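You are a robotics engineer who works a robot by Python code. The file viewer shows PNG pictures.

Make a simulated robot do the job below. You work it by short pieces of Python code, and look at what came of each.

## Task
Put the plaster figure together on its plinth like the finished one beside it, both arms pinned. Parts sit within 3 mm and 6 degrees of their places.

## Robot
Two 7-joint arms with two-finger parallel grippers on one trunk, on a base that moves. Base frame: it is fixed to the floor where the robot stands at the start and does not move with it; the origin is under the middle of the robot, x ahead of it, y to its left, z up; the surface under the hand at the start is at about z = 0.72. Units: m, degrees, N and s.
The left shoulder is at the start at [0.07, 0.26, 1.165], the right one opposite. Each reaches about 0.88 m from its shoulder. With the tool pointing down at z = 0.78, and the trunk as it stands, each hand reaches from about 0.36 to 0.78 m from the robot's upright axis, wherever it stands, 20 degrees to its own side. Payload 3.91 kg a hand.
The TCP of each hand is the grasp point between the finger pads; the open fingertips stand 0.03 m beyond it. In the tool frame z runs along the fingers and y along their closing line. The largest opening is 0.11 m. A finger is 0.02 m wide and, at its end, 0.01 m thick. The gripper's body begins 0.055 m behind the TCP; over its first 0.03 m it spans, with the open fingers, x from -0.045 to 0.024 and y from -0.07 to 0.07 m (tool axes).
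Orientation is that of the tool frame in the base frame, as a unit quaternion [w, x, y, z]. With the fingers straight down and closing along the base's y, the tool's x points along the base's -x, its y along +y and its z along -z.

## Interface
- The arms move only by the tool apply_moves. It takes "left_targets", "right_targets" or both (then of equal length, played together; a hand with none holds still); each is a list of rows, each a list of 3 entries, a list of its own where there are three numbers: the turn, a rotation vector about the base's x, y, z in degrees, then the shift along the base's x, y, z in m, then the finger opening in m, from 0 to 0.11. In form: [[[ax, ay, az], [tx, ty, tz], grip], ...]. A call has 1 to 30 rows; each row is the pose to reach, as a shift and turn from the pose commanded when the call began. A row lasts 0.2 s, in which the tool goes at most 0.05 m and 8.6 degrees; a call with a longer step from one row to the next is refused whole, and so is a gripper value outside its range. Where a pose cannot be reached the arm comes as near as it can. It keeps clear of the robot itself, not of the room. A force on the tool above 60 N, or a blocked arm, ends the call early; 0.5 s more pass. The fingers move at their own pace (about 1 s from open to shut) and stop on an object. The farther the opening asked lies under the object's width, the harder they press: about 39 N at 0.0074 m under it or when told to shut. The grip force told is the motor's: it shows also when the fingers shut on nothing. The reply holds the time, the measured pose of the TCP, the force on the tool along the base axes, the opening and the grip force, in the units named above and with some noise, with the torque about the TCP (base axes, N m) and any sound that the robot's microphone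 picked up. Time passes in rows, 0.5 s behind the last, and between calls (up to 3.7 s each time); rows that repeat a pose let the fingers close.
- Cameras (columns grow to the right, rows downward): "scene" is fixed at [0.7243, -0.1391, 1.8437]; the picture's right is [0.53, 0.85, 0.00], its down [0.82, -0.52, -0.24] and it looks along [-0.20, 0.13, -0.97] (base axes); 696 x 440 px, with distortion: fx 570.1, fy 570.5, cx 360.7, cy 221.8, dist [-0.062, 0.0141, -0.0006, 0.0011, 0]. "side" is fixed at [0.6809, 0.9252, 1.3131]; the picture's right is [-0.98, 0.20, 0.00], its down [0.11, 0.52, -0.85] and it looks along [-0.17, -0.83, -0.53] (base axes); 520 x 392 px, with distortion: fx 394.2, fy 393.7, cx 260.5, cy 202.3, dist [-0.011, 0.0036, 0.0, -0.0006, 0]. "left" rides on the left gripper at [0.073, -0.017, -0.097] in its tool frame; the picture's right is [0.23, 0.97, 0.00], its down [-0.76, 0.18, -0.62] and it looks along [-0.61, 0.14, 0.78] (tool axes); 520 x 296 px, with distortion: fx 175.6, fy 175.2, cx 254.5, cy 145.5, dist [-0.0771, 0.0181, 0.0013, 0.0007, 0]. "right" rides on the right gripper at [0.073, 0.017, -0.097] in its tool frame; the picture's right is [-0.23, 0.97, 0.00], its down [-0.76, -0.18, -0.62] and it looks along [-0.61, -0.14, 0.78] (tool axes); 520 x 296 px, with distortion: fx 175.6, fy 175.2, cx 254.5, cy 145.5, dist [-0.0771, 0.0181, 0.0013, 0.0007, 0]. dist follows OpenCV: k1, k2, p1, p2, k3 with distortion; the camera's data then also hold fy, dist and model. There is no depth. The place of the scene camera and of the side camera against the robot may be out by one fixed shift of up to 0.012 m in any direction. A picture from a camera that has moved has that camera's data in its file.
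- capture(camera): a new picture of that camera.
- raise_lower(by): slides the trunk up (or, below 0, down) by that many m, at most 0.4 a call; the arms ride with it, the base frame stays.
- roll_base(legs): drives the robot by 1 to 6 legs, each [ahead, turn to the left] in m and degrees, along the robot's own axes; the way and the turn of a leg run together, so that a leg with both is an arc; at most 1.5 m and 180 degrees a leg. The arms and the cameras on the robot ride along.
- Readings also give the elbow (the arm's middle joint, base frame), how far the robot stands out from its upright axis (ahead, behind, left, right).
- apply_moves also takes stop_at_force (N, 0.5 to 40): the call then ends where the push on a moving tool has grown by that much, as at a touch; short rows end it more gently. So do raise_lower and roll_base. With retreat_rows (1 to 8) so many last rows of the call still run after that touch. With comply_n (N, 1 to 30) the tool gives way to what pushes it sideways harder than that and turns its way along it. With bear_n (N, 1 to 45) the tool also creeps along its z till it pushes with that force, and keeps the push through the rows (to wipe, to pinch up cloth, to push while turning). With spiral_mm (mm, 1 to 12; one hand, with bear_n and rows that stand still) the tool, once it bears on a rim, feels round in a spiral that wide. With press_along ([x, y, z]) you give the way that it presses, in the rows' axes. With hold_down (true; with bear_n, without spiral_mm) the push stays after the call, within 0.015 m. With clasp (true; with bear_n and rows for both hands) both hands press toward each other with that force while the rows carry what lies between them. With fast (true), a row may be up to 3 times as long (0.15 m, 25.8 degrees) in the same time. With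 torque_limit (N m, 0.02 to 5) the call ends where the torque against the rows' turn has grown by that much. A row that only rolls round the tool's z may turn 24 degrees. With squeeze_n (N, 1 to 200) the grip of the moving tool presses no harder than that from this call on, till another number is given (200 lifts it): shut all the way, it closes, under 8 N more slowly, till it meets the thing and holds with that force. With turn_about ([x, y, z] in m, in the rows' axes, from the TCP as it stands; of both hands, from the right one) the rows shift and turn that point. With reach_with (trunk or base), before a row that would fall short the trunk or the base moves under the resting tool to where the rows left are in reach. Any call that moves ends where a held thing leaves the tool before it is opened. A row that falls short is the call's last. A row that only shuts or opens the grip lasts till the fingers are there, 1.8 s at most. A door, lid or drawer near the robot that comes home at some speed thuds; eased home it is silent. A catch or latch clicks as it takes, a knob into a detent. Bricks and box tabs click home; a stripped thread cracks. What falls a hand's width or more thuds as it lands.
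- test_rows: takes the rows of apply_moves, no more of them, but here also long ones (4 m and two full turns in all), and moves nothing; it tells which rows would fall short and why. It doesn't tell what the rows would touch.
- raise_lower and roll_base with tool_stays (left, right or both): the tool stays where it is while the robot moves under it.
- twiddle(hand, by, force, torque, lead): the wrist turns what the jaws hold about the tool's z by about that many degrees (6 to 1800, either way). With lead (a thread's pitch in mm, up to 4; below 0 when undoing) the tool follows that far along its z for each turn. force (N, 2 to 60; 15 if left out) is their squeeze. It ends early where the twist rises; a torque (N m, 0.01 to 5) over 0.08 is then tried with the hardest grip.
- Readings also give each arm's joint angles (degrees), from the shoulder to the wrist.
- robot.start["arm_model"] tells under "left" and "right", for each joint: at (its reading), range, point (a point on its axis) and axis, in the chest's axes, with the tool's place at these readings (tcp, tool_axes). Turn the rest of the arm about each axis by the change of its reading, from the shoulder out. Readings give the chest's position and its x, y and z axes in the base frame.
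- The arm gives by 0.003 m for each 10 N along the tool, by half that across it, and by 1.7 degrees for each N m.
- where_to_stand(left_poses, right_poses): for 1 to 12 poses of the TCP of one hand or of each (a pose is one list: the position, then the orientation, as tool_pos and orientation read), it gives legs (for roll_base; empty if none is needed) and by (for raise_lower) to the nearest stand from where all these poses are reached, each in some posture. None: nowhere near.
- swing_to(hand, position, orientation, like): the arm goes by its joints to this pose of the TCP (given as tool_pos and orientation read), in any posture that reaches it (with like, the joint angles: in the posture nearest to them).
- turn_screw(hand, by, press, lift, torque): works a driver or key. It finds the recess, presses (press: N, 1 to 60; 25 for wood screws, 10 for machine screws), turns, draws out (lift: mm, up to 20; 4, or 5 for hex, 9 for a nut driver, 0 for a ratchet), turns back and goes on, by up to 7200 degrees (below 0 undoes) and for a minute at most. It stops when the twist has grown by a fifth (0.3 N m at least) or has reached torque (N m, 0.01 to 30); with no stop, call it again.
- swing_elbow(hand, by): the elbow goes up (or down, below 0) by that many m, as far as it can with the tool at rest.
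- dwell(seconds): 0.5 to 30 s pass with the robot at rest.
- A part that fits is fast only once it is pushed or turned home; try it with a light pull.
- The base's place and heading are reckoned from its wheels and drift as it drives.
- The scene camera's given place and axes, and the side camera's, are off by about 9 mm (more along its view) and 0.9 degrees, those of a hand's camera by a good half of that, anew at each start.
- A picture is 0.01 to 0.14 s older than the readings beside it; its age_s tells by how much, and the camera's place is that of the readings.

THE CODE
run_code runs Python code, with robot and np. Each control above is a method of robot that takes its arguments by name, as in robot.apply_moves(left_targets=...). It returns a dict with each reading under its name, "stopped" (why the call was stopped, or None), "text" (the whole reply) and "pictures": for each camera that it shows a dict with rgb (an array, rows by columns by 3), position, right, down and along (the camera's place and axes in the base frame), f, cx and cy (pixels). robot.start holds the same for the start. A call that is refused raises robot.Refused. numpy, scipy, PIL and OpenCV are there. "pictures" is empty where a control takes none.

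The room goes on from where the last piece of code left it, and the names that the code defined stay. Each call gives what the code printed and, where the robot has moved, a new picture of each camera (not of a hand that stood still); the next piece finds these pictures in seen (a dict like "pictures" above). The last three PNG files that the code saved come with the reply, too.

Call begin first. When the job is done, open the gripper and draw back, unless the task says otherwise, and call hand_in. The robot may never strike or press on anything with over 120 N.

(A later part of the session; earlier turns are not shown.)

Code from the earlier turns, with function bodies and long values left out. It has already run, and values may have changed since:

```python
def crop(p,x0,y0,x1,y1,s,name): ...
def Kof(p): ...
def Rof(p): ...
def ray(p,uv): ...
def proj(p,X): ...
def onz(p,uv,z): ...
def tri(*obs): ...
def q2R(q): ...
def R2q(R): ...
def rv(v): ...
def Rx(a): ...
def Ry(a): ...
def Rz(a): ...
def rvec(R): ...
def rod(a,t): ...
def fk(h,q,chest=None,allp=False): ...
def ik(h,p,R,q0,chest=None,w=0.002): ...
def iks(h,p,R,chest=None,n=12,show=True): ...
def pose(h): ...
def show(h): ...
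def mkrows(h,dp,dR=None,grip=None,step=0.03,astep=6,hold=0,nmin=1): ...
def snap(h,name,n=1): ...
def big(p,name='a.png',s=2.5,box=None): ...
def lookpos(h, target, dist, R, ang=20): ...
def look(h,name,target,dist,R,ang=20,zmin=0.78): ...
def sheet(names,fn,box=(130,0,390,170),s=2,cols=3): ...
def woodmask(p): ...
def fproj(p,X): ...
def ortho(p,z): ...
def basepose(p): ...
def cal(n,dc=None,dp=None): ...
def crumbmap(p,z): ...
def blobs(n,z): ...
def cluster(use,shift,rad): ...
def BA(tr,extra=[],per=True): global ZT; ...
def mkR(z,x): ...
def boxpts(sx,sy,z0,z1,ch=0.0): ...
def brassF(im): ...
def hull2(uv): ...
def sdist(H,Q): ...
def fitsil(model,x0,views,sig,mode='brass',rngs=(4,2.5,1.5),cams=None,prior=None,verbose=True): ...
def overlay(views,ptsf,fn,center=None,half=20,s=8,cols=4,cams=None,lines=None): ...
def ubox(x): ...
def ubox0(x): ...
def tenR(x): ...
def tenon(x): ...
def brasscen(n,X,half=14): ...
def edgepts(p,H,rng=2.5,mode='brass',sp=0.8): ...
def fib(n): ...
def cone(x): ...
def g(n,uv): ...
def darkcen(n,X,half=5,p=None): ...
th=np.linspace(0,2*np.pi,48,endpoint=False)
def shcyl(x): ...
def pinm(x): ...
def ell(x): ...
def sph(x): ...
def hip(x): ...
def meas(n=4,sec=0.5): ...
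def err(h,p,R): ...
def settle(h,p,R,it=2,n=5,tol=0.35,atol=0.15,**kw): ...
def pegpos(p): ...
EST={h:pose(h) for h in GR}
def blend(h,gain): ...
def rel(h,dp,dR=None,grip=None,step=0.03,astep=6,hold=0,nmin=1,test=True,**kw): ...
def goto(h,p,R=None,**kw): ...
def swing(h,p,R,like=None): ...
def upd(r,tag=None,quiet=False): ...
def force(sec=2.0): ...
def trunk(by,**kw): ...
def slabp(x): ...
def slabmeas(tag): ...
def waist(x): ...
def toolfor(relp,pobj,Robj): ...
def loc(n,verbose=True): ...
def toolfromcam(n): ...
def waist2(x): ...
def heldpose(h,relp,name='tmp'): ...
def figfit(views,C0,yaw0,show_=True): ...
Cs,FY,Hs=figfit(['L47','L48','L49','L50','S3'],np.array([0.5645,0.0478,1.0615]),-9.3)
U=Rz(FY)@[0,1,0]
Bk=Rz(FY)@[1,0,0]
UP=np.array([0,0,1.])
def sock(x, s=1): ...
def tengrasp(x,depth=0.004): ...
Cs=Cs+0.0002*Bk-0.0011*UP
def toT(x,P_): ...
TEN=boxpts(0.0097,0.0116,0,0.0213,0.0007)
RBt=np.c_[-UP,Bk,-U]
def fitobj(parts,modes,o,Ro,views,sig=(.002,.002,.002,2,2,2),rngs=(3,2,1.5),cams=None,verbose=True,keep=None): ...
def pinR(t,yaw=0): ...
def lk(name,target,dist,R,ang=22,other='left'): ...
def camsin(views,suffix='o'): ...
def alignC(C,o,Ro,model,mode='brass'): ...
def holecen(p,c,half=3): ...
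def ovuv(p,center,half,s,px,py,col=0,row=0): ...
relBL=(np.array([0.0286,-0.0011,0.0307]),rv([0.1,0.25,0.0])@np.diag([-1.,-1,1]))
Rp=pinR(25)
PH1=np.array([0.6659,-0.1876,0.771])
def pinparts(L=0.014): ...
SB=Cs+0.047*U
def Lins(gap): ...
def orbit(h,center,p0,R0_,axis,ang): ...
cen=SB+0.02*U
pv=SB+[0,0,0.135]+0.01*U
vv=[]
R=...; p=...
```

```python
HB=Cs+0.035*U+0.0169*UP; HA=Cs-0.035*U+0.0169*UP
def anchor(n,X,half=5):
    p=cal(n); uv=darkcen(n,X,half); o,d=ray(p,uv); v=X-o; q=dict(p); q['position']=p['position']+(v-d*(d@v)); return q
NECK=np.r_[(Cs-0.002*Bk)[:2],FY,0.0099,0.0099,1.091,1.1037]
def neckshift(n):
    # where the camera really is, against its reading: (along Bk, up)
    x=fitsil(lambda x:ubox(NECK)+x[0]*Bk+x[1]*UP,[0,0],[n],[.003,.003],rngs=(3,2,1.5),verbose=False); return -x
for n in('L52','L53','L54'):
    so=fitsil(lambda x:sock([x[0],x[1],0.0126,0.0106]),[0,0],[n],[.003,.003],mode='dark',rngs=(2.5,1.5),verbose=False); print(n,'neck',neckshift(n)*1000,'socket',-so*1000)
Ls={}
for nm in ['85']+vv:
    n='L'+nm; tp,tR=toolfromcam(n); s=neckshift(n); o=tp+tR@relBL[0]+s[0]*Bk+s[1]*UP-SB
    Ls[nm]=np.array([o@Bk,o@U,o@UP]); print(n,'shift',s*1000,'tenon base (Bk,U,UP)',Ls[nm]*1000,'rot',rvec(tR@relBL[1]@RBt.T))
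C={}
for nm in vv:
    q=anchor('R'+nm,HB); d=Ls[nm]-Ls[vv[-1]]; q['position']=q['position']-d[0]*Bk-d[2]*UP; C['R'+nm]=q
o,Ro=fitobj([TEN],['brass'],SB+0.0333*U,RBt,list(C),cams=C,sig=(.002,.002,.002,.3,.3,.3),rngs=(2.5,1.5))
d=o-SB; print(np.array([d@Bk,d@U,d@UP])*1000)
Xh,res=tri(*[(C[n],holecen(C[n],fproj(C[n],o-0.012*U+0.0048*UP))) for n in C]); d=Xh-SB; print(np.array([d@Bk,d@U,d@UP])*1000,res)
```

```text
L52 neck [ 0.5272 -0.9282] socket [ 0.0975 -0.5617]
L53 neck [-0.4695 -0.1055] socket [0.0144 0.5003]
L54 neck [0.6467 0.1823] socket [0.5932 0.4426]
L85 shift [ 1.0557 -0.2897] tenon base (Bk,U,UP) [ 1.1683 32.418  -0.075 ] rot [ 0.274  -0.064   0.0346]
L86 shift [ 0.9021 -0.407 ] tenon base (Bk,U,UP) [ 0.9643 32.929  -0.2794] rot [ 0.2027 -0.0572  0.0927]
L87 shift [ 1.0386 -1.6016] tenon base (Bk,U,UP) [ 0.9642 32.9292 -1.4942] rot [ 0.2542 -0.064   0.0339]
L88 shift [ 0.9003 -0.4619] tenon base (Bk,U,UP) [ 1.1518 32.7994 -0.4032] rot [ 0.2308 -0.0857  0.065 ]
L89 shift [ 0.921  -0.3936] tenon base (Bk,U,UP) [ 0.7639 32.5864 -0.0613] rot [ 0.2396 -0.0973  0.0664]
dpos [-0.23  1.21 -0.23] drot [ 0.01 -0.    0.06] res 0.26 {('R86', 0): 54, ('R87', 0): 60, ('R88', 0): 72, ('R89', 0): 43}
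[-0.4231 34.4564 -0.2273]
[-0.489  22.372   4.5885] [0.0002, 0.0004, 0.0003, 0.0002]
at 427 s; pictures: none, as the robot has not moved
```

```python
p,R=orbit('right',cen,SB+[0,0,0.135]+0.03*U,pinR(15),U,-12); goto('right',p,R,step=0.02,astep=4,hold=2); show('right')
d89=Ls['89']; corrL=np.array([-0.00045,0.0344,-0.00022])-d89; print(corrL)
def insmeas(nm,base):
    snap('right','R'+nm,3); snap('left','L'+nm,3)
    n='L'+nm; tp,tR=toolfromcam(n); s=neckshift(n); o=tp+tR@relBL[0]+s[0]*Bk+s[1]*UP-SB
    l=np.array([o@Bk,o@U,o@UP])+corrL
    q=anchor('R'+nm,HB); X0_=SB+l[0]*Bk+(l[1]-0.012)*U+(l[2]+0.0048)*UP
    if base>0.021:
        uv=holecen(q,fproj(q,X0_)); X=onz(q,uv,X0_[2])-SB; r_=np.round([X@Bk*1000,X@U*1000+12],2)
    else: r_=None
    print(nm,'left cam (Bk,U,UP)',np.round(l*1000,2),'right cam (Bk,U)',r_,'rot',np.round(rvec(tR@relBL[1]@RBt.T),2),'anchor',np.round((q['position']-cal('R'+nm)['position'])*1000,1)); return l
l=insmeas('90',0.034)
rel('left',-l[0]*Bk-l[2]*UP-(l[1]-0.0245)*U,dR=[-0.2,0,0],step=0.002,hold=2,test=False)
l=insmeas('91',0.0245); print(force(1.5))
sheet(['L91','R91'],'a.png',box=(200,0,320,120),s=6,cols=2)
```

```text
right p [0.5493 0.1303 1.1936] z [ 0.239  0.224 -0.945] y [-0.965  0.16  -0.206] F [-0.5, -0.4, -0.9] T [-0.02, -0.03, 0.0] open 0.0115 gf 22.9 q [120.0, -12.2, -104.1, 72.8, -64.1, 20.5, 99.3]
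[-0.0012  0.0018 -0.0002]
90 left cam (Bk,U,UP) [-0.13 35.02 -0.4 ] right cam (Bk,U) [-0.35 34.21] rot [ 0.25 -0.1   0.03] anchor [0.1 0.3 0.1]
91 left cam (Bk,U,UP) [-0.25 24.3  -0.55] right cam (Bk,U) [ 0.38 23.9 ] rot [-0.12 -0.29  0.  ] anchor [0.2 0.5 0.2]
{'left': array([0.02, 0.05, 0.1 ]), 'right': array([-0.07,  0.08, -0.02])}
at 432 s; pictures: scene, right, left, side, a.png
```

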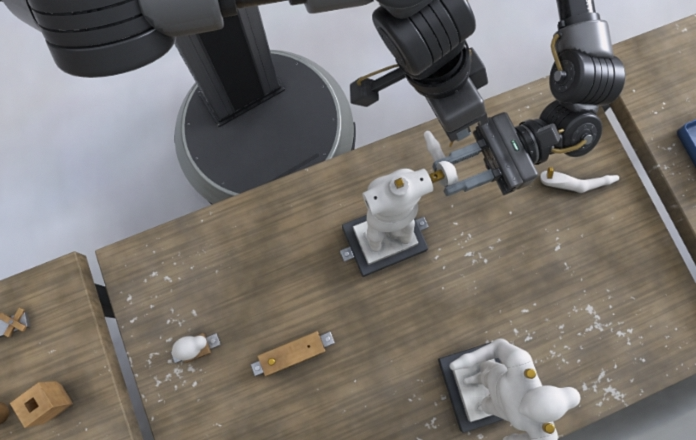

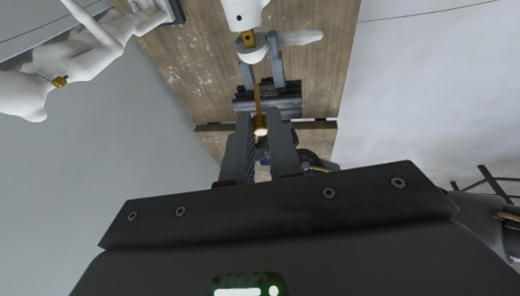

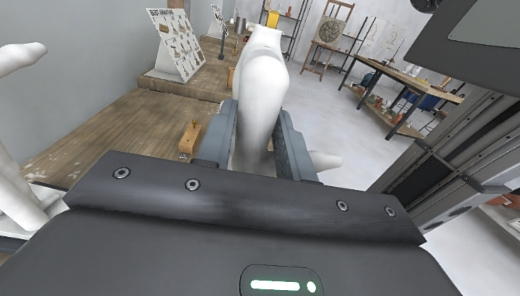

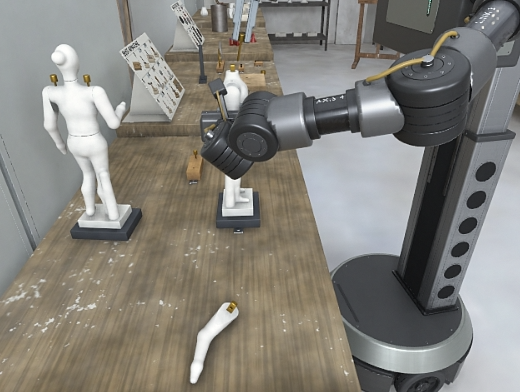

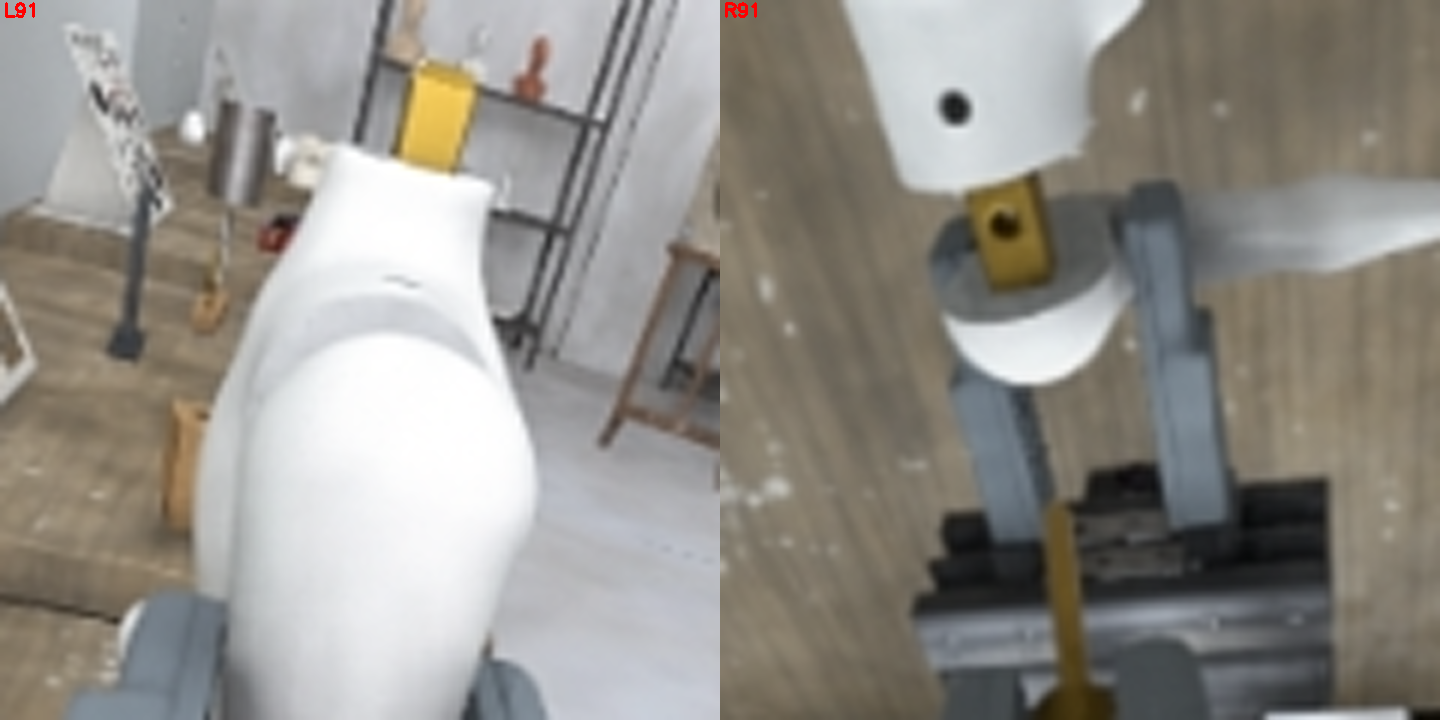

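```python
def torso_dev(nm,X):
    snap('scene','S'+nm,2); 
    return darkcen('S'+nm,X,4)
h0=torso_dev('91',HA); r0=darkcen('R91',HB); print(h0,r0)
tot=0
for i in range(3):
    r=rel('left',-0.0025*U+(0.0004*UP if i==0 else 0),step=0.0005,test=False,stop_at_force=2.5); tot+=0.0025
    F=force(1.5)['left']; l=insmeas('92',0.0245-tot)
    print('F',np.round([F@Bk,F@U,F[2]],2),'scene hole',np.round(torso_dev('92',HA)-h0,2),'right hole',np.round(darkcen('R92',HB)-r0,2))
    if r['stopped'] or abs(F@U)>0.9: break
sheet(['L92','R92'],'a.png',box=(200,0,320,120),s=6,cols=2)
```

```text
[375.0176 197.2495] [238.7237  17.6002]
92 left cam (Bk,U,UP) [ 0.07 22.43  0.1 ] right cam (Bk,U) [-0.06 21.75] rot [-0.14 -0.24  0.05] anchor [0.2 0.7 0.2]
F [0.17 0.34 0.3 ] scene hole [-0. -0.] right hole [-0.   -0.02]
92 left cam (Bk,U,UP) [-0.18 20.15 -0.04] right cam (Bk,U) None rot [-0.1  -0.28 -0.02] anchor [0.3 0.6 0.2]
F [-0.19  0.06 -0.18] scene hole [ 0.01 -0.  ] right hole [ 0.06 -0.  ]
92 left cam (Bk,U,UP) [-0.6  17.8  -1.51] right cam (Bk,U) None rot [-0.01 -0.17 -0.04] anchor [0.1 0.5 0.2]
F [-0.38 -0.12  0.12] scene hole [-0.01  0.01] right hole [-0.01 -0.01]
at 440 s; pictures: scene, left, side, a.png
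```

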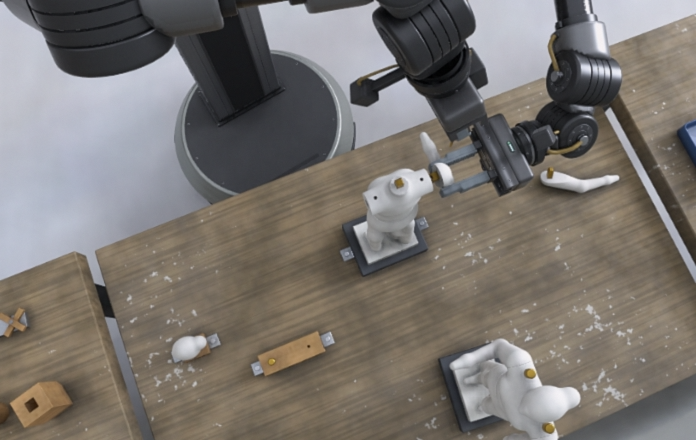

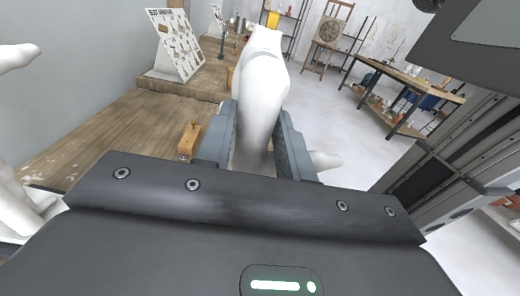

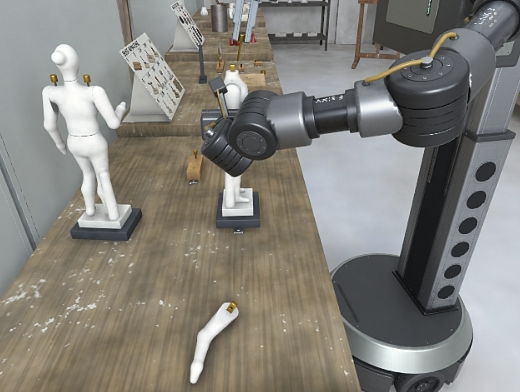

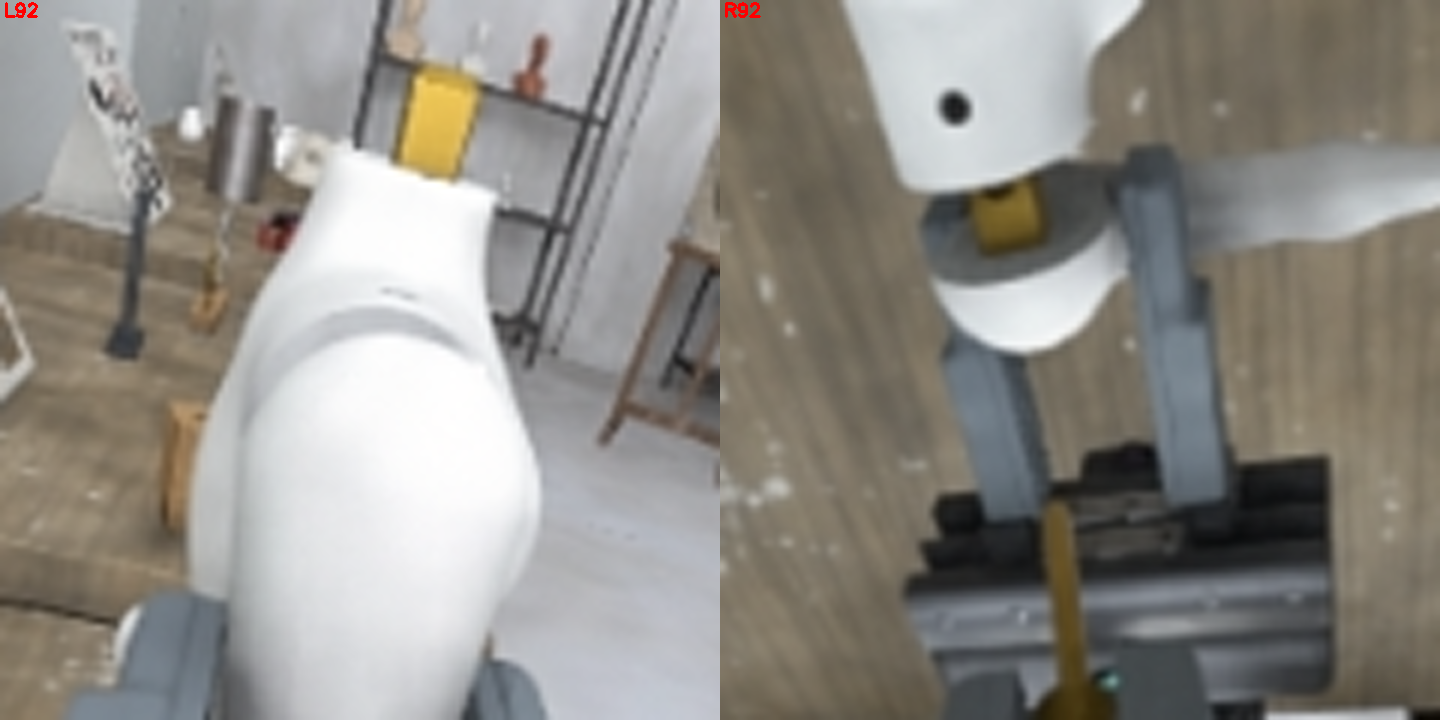

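```python
for i in range(6):
    r=rel('left',-0.0025*U,step=0.0005,test=False,stop_at_force=2.5); tot+=0.0025
    F=force(1.5)['left']; l=insmeas('92',0.0245-tot); dv=torso_dev('92',HA)-h0
    print('rem',round(0.024-tot,4),'F',np.round([F@Bk,F@U,F[2]],2),'scene hole',np.round(dv,2),'right hole',np.round(darkcen('R92',HB)-r0,2))
    if r['stopped'] or abs(F@U)>0.9 or np.abs(dv).max()>0.5: break
sheet(['L92','R92'],'a.png',box=(200,0,320,120),s=6,cols=2)
```

```text
92 left cam (Bk,U,UP) [-0.14 15.6   0.13] right cam (Bk,U) None rot [-0.07 -0.26  0.06] anchor [0.2 0.7 0.2]
rem 0.014 F [0.24 0.09 0.06] scene hole [-0.01  0.01] right hole [ 0.04 -0.16]
92 left cam (Bk,U,UP) [-1.07 12.31  0.11] right cam (Bk,U) None rot [-0.07 -0.17 -0.06] anchor [0.2 0.8 0.3]
rem 0.0115 F [-0.21  0.3   0.16] scene hole [-0.06  0.04] right hole [ 0.04 -0.32]
92 left cam (Bk,U,UP) [-0.99 10.46  0.3 ] right cam (Bk,U) None rot [-0.12 -0.24  0.06] anchor [-0.1  1.1  0.2]
rem 0.009 F [0.03 0.37 0.11] scene hole [-0.14  0.03] right hole [-0.32 -0.46]
92 left cam (Bk,U,UP) [-0.86  6.13 -0.44] right cam (Bk,U) None rot [-0.18 -0.19  0.03] anchor [-0.   0.6  0.1]
rem 0.0065 F [ 0.17 -0.17 -0.02] scene hole [0.04 0.07] right hole [-0.17  0.05]
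92 left cam (Bk,U,UP) [-0.63  4.99  0.2 ] right cam (Bk,U) None rot [-0.1  -0.26  0.08] anchor [0.1 0.6 0.2]
rem 0.004 F [0.49 0.02 0.15] scene hole [0.07 0.02] right hole [-0.03  0.  ]
92 left cam (Bk,U,UP) [ 0.06  1.7  -0.43] right cam (Bk,U) None rot [-0.17 -0.13 -0.02] anchor [0.3 0.5 0.2]
rem 0.0015 F [ 0.36 -0.    0.16] scene hole [0.09 0.2 ] right hole [ 0.15 -0.03]
at 457 s; pictures: scene, left, side, a.png
```

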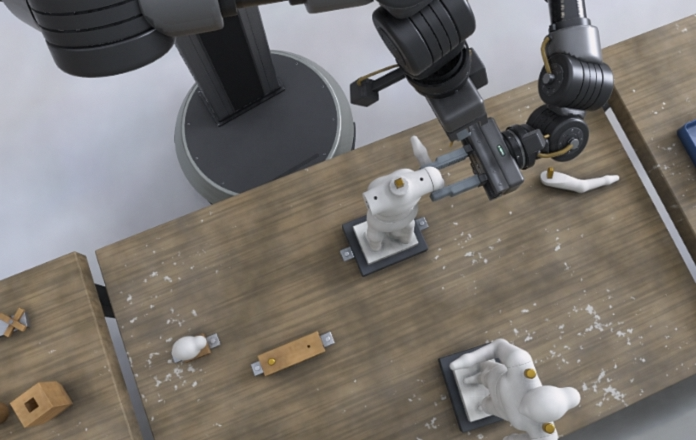

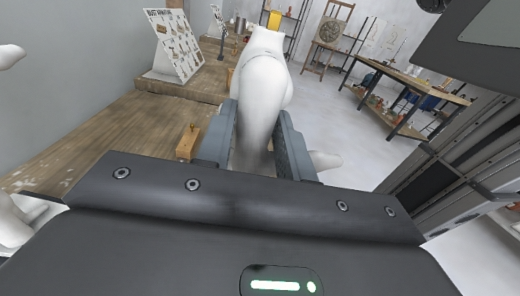

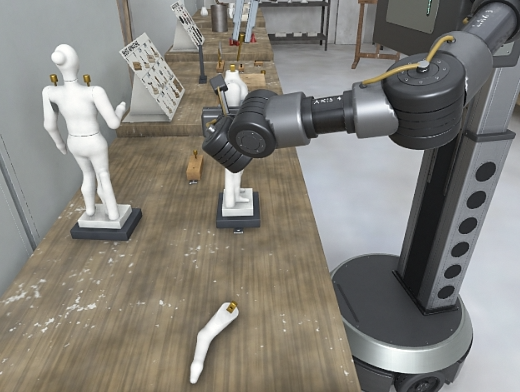

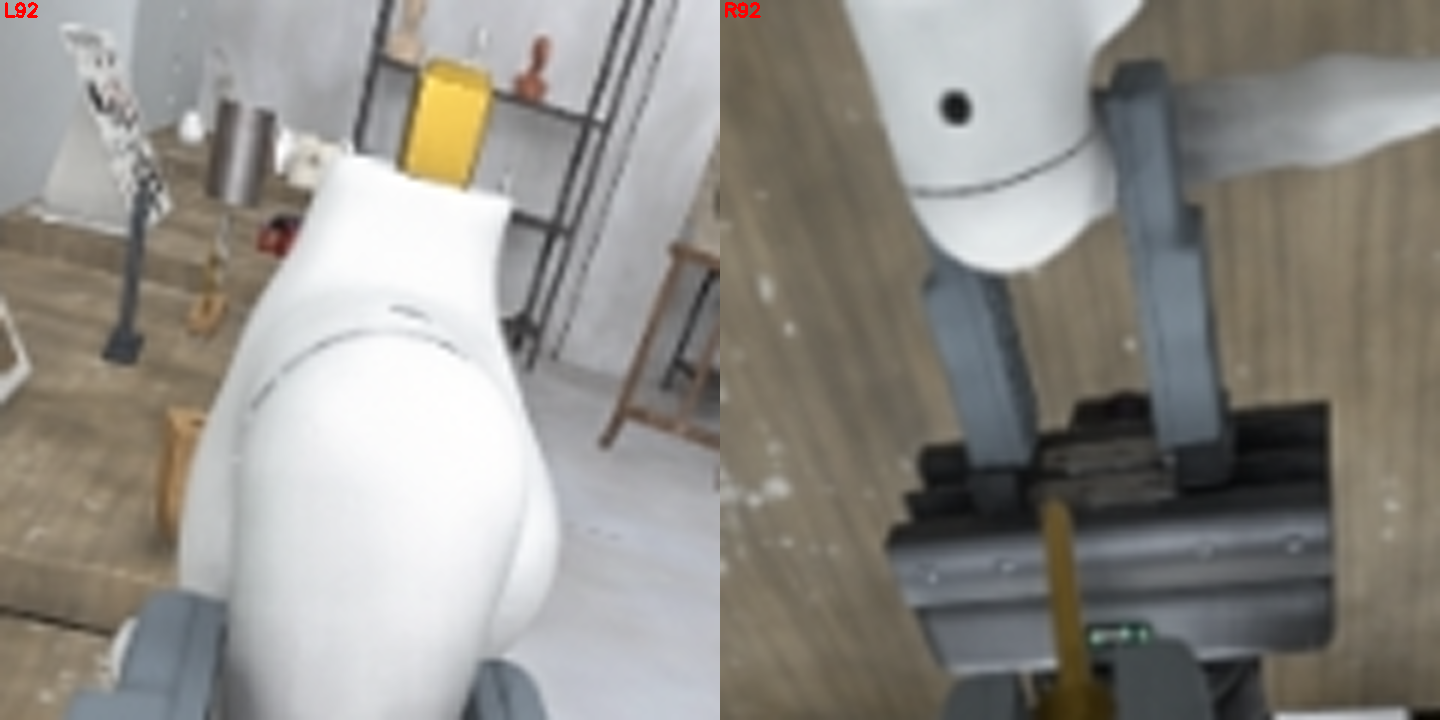

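```python
for i in range(4):
    r=rel('left',-0.0006*U,step=0.0002,test=False); tot+=0.0006
    F=force(2)['left']; l=insmeas('92',0.0245-tot); dv=torso_dev('92',HA)-h0; dr=darkcen('R92',HB)-r0
    print('rem',round(0.024-tot,4),'F',np.round([F@Bk,F@U,F[2]],2),'scene hole',np.round(dv,2),'right hole',np.round(dr,2))
    if F@U>0.8 or dr[1]<-0.35: break
sheet(['L92','R92'],'a.png',box=(200,0,320,120),s=6,cols=2)
```

```text
92 left cam (Bk,U,UP) [-0.5   1.2   0.06] right cam (Bk,U) None rot [-0.15 -0.22  0.  ] anchor [0.3 0.7 0.3]
rem 0.0009 F [0.37 0.13 0.04] scene hole [0.06 0.19] right hole [ 0.18 -0.13]
92 left cam (Bk,U,UP) [-0.46  1.41 -1.49] right cam (Bk,U) None rot [-0.14 -0.27  0.05] anchor [0.3 0.5 0.2]
rem 0.0003 F [0.38 0.1  0.22] scene hole [0.06 0.19] right hole [ 0.2  -0.12]
92 left cam (Bk,U,UP) [-0.57  1.14  0.15] right cam (Bk,U) None rot [-0.14 -0.19  0.  ] anchor [0.5 0.7 0.3]
rem -0.0003 F [-0.38  0.66  0.08] scene hole [-0.11  0.27] right hole [ 0.16 -0.59]
at 466 s; pictures: scene, left, side, a.png
```

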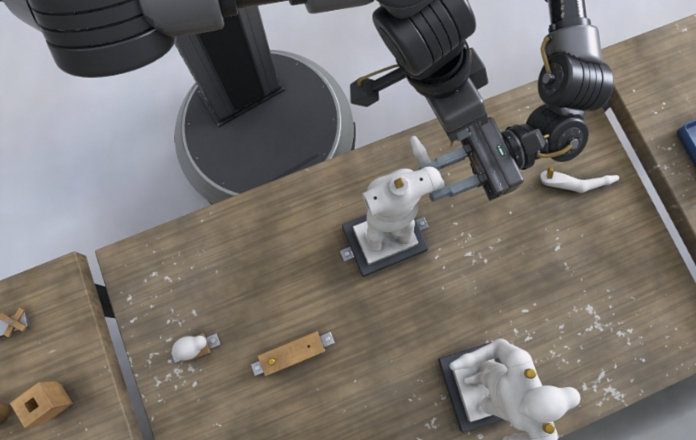

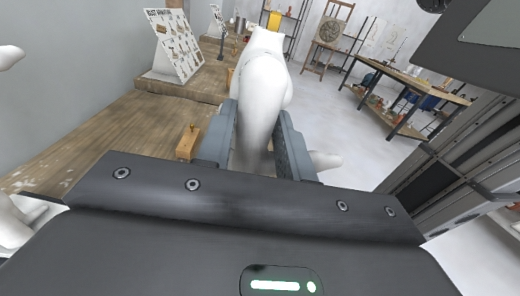

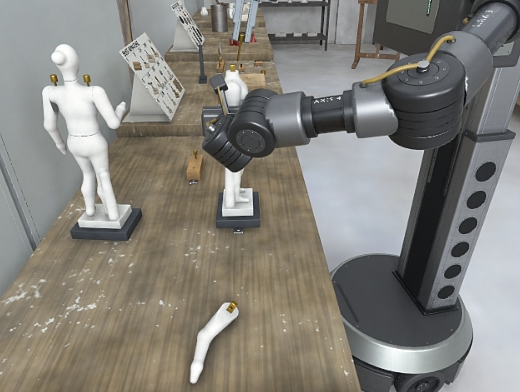

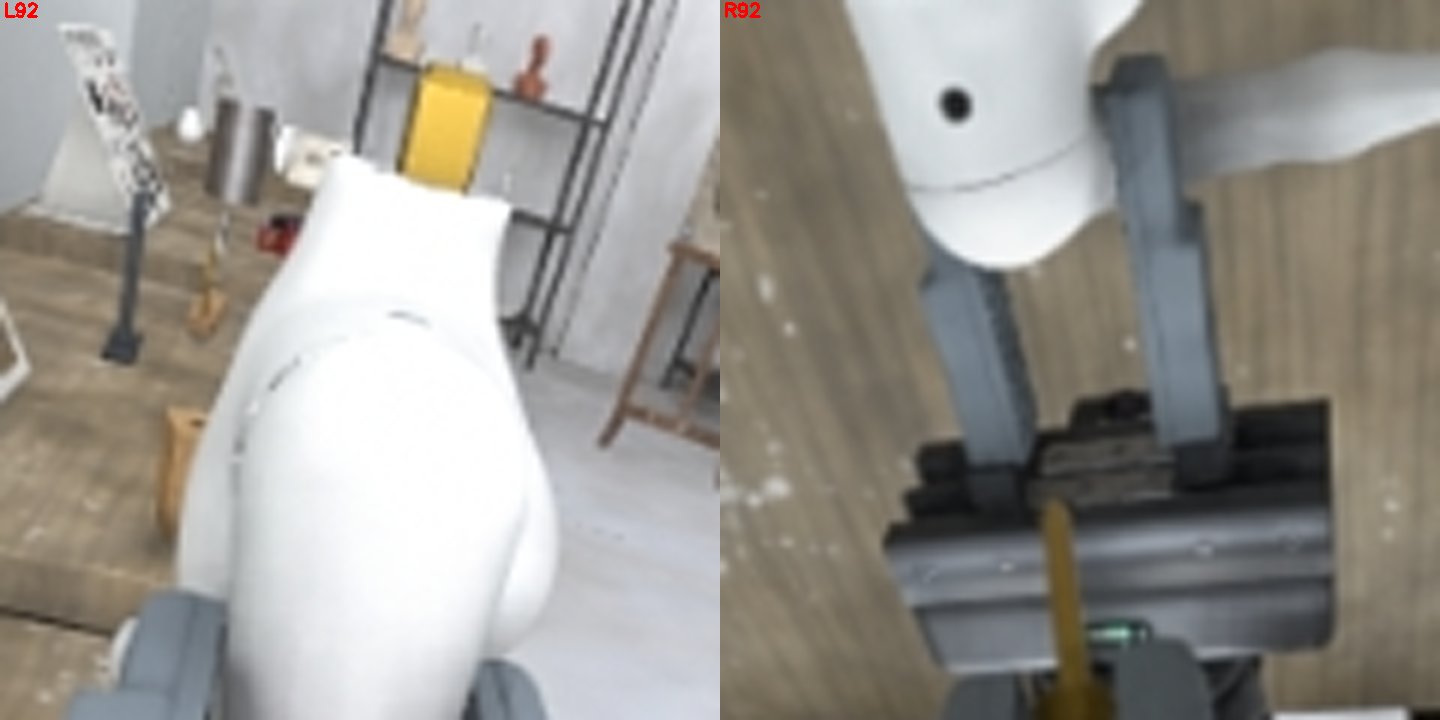

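```python
def pinmodel(L): 
    c=np.c_[np.cos(th),np.sin(th),np.zeros(48)]
    return [np.r_[c*0.005+[0,0,0.007],c*0.006+[0,0,0.006],c*0.006-[0,0,0.007]],np.r_[c*0.0016-[0,0,0.007],c*0.0016-[0,0,0.007+L-0.002],c*0.0005-[0,0,0.007+L]]]
big('R84','a.png',14,(240,70,280,145))
pg,Rg=toolfromcam('R83'); relP=(Rg.T@(PH1-pg),Rg.T); print(relP[0])
p,R=toolfromcam('R84'); hc=p+R@relP[0]; ax=R@relP[1][:,2]
for L in(0.034,0.036,0.038,0.040,0.042): print(L,fproj(cal('R84'),hc-ax*(0.007+L)),fproj(cal('D84'),hc-ax*(0.007+L)))
```

```text
[-0.0007 -0.0003  0.0225]
0.034 [255.1307  87.6097] [191.2248 152.6254]
0.036 [254.9476  86.0349] [191.2892 153.2295]
0.038 [254.7669  84.4799] [191.3534 153.8326]
0.04 [254.5883  82.9444] [191.4176 154.4346]
0.042 [254.4119  81.4281] [191.4816 155.0356]
at 466 s; pictures: a.png
```

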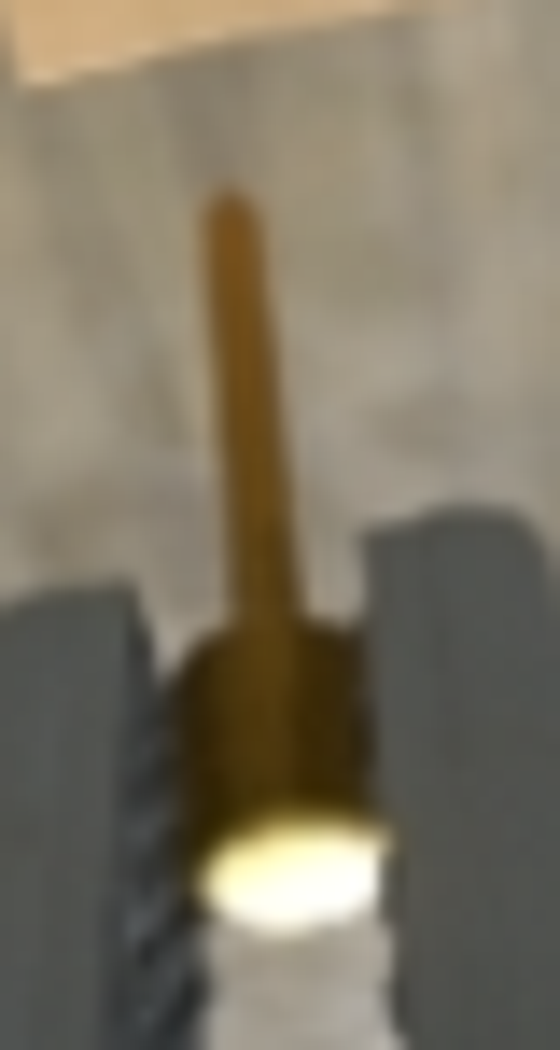

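```python
LP=0.047
def pintool(tip,Rpin=np.eye(3)):
    R=Rpin@relP[1].T; return np.array(tip)+Rpin[:,2]*LP-R@relP[0],R
p,R=pintool(HB+0.04*UP); goto('right',p,R,step=0.01,astep=3); print(force(1))
p,R=pintool(HB+0.008*UP); goto('right',p,R,step=0.006,hold=2); show('right'); print(force(1.5))
snap('right','R93',3); snap('left','L93',3); snap('side','D93',3); snap('scene','S93',3)
p,R=toolfromcam('R93'); hc=p+R@relP[0]; Rq=R@relP[1]
overlay(['R93','L93'],[m@Rq.T+hc for m in pinmodel(0.04)]+[np.array([HB])],'a.png',center=HB+0.02*UP,half=40,s=9,cols=2)
```

```text
{'left': array([-0.04,  0.72,  0.13]), 'right': array([ 0.18, -0.09, -0.05])}
right p [0.5684 0.073  1.1525] z [ 0.077  0.424 -0.902] y [-0.987  0.162 -0.008] F [0.6, 1.1, -0.4] T [-0.01, 0.0, -0.02] open 0.0114 gf 22.3 q [110.2, 3.4, -101.7, 80.6, -55.8, 20.7, 95.9]
{'left': array([0.03, 0.65, 0.01]), 'right': array([ 0.03,  0.09, -0.15])}
at 472 s; pictures: scene, right, side, a.png
```

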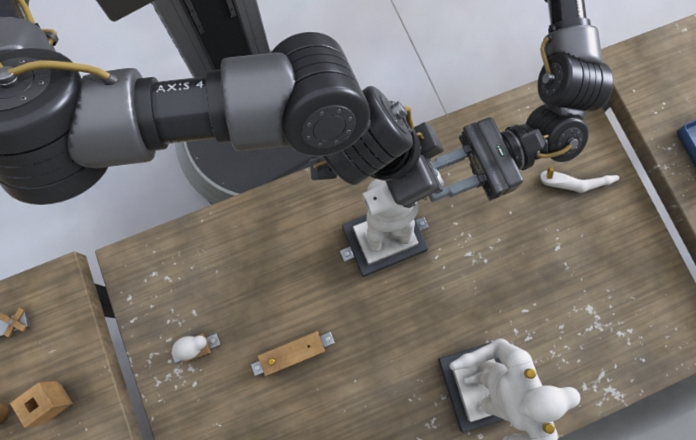

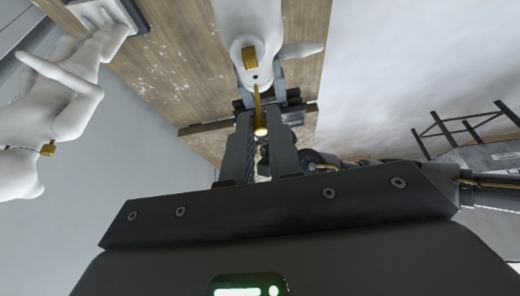

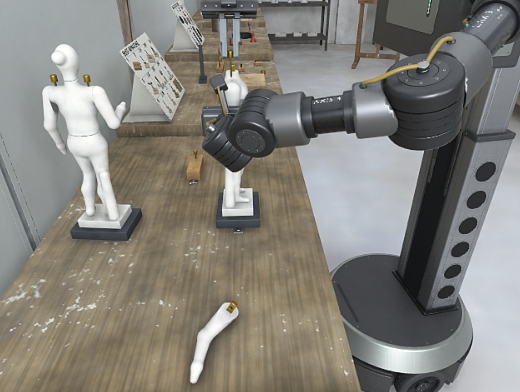

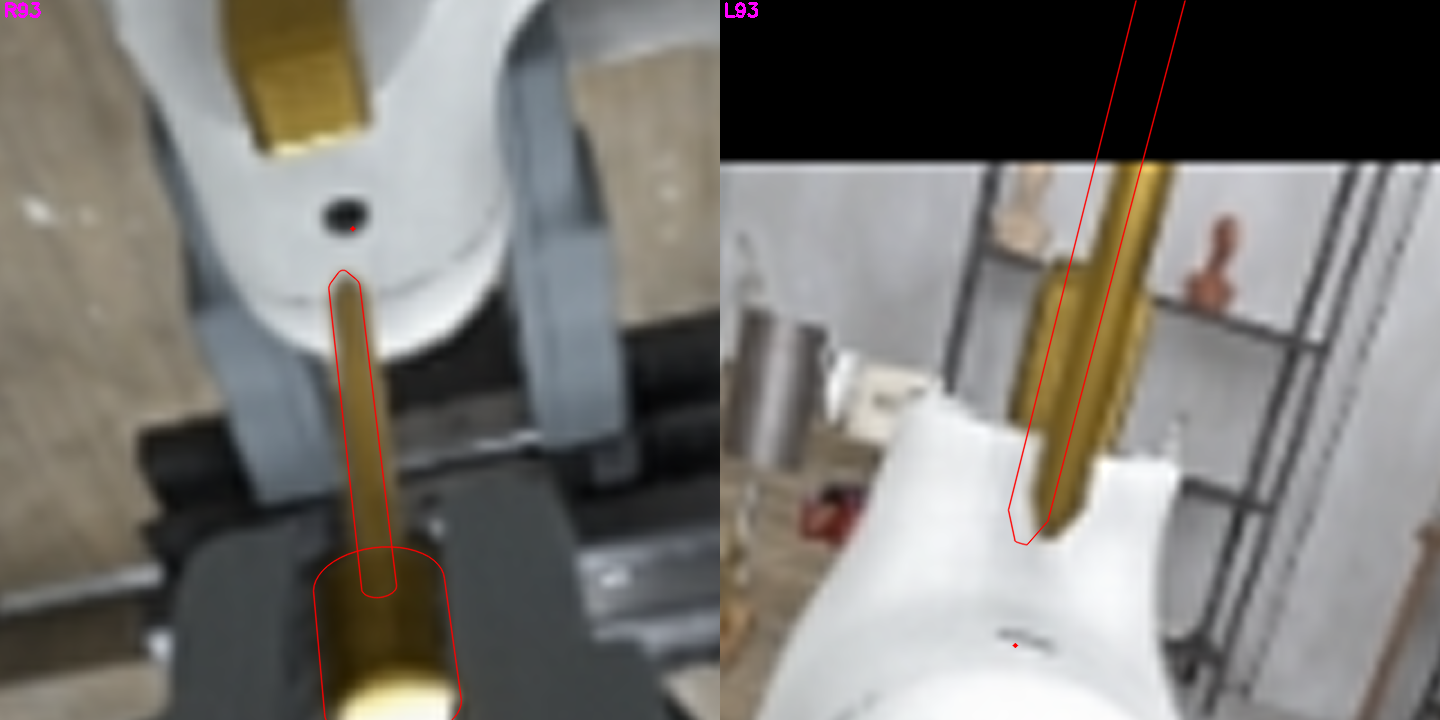

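```python
def anchor_uv(n,X,uv):
    p=cal(n); o,d=ray(p,uv); v=X-o; q=dict(p); q['position']=p['position']+(v-d*(d@v)); return q
cen=HB+0.02*UP
uvh=ovuv(cal('L93'),cen,40,9,1025,640,1,0); uvt=ovuv(cal('L93'),cen,40,9,1047,540,1,0)
qL=anchor_uv('L93',HB,uvh); qR=anchor('R93',HB)
uvr=ovuv(cal('R93'),cen,40,9,346,276,0,0); print(uvr)
X,res=tri((qL,uvt),(qR,uvr)); d=X-HB; print(np.array([d@Bk,d@U,d@UP])*1000,res)
c48=np.c_[np.cos(th),np.sin(th),np.zeros(48)]
def shank(x): return np.r_[c48*0.0006,c48*x[5]+[0,0,0.0025],c48*x[5]+[0,0,0.038]]@rv(x[3]*Bk+x[4]*U).T+HB+x[0]*Bk+x[1]*U+x[2]*UP
CC={'R93':qR,'L93':qL}
xs=fitsil(shank,[d@Bk,d@U,d@UP,0,0,0.0018],list(CC),[.001,.001,.001,.5,2,.0004],cams=CC,mode='any',rngs=(1.5,1.5))
overlay(list(CC),[shank(xs),np.array([HB])],'a.png',center=cen,half=40,s=9,cols=2,cams=CC)
tp,tR=toolfromcam('R93'); tp=tp+qR['position']-cal('R93')['position']; hc=tp+tR@relP[0]-HB; print('head centre',np.array([hc@Bk,hc@U,hc@UP])*1000)
```

```text
[255.      83.2222]
[0.6176 1.0799 7.5991] [0.0002, 0.0002]
fit [ 0.0006  0.0014  0.0078  0.0274 -0.0327  0.0021] rms 0.19 {'R93': 81, 'L93': 107}
head centre [ 0.8467  0.0174 55.1614]
at 472 s; pictures: a.png
```

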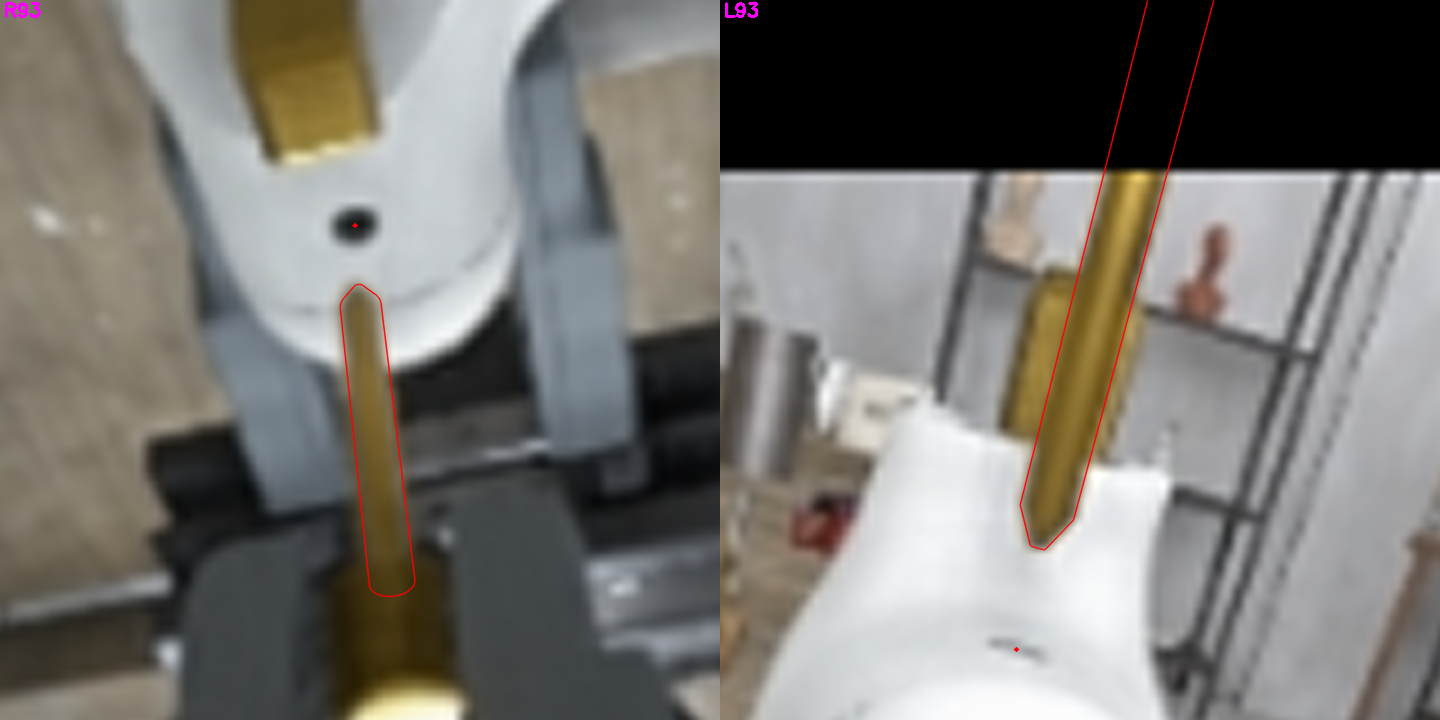

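```python
tipw=HB+xs[0]*Bk+0.00125*U+0.0077*UP
tp,tR=toolfromcam('R93'); tp=tp+qR['position']-cal('R93')['position']; tipT=tR.T@(tipw-tp); print(tipT)
Q=rv(-1.0*Bk); r_=tR@tipT
rel('right',(HB+0.003*UP-tipw)-(Q@r_-r_),dR=Q,step=0.002,hold=2,test=False)
def pinmeas(nm,H):
    snap('right','R'+nm,3); snap('left','L'+nm,3)
    q=anchor('R'+nm,H,3); tp,tR=toolfromcam('R'+nm); tp=tp+q['position']-cal('R'+nm)['position']; d=tp+tR@tipT-H
    print('tip (Bk,U,UP)',np.array([d@Bk,d@U,d@UP])*1000,'anchor',(q['position']-cal('R'+nm)['position'])*1000); return d
d=pinmeas('94',HB); print(force(1))
sheet(['R94'],'a.png',box=(225,50,285,110),s=10,cols=1); sheet(['L94'],'b.png',box=(235,10,295,70),s=10,cols=1)
```

```text
[0.0187 0.0004 0.0658]
tip (Bk,U,UP) [-0.7311 -0.3517  2.7548] anchor [0.1747 0.4387 0.432 ]
{'left': array([-0.01,  0.73,  0.22]), 'right': array([ 0.22, -0.24, -0.19])}
at 474 s; pictures: scene, right, side, a.png, b.png
```

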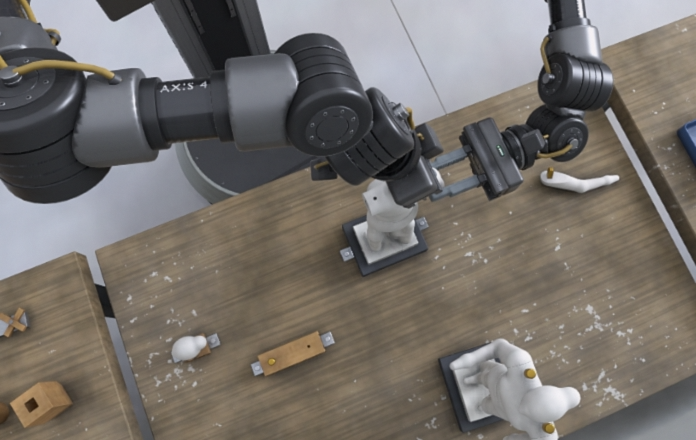

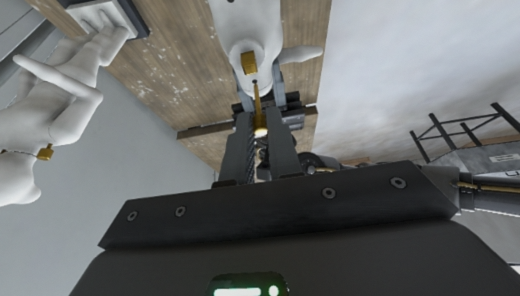

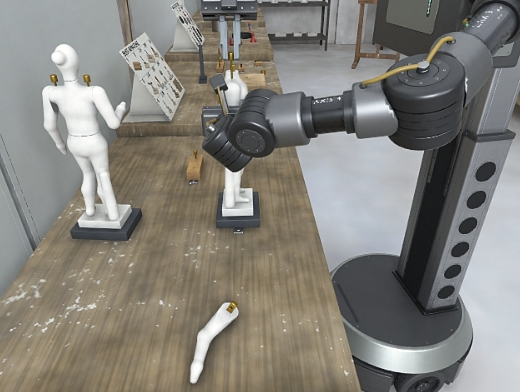

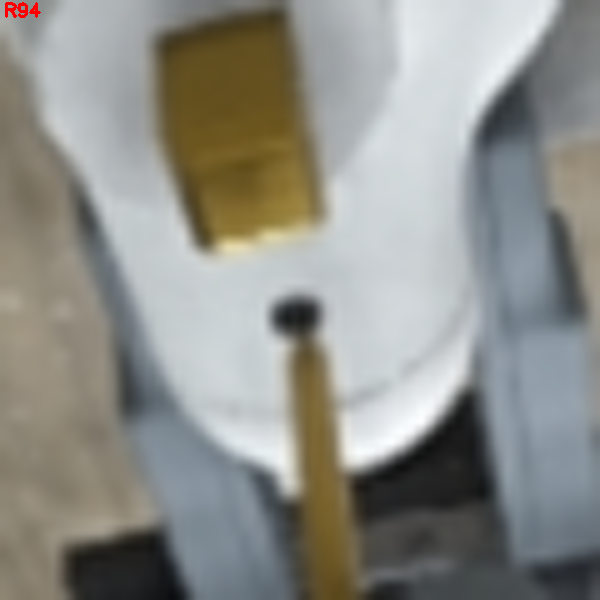

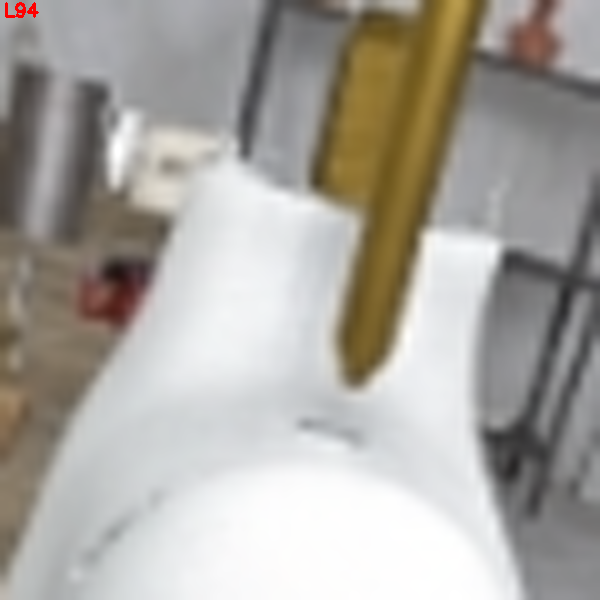

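```python
rel('right',0.0007*Bk+0.0003*U-0.001*UP,test=False,hold=1)
z0=pose('right')[0][2]; dep=-0.0018
for s in(0.006,0.007,0.007,0.007):
    r=rel('right',-s*UP,step=0.0007,test=False,stop_at_force=2.5); dep+=s
    F=force(1.5); print('depth',round(dep,4),'z',pose('right')[0][2],'R',F['right'],'L',F['left'],'hole',np.round(torso_dev('95',HA)-h0,2))
    if r['stopped']: break
snap('right','R95',3); snap('left','L95',3)
sheet(['R95'],'a.png',box=(215,60,295,150),s=8,cols=1); sheet(['L95'],'b.png',box=(225,0,305,80),s=8,cols=1)
```

```text
depth 0.0042 z 1.1421 R [ 0.07 -0.11 -0.28] L [ 0.05  0.58 -0.05] hole [-0.37  0.67]
depth 0.0112 z 1.1355 R [-0.26 -0.21 -0.26] L [ 0.15  0.93 -0.14] hole [-0.34  0.7 ]
depth 0.0182 z 1.1271 R [ 0.13 -0.26 -0.09] L [0.11 0.47 0.17] hole [-0.34  0.71]
depth 0.0252 z 1.1203 R [ 0.19  0.13 -0.3 ] L [0.17 0.35 0.03] hole [-0.4  0.7]
at 489 s; pictures: scene, right, side, a.png, b.png
```

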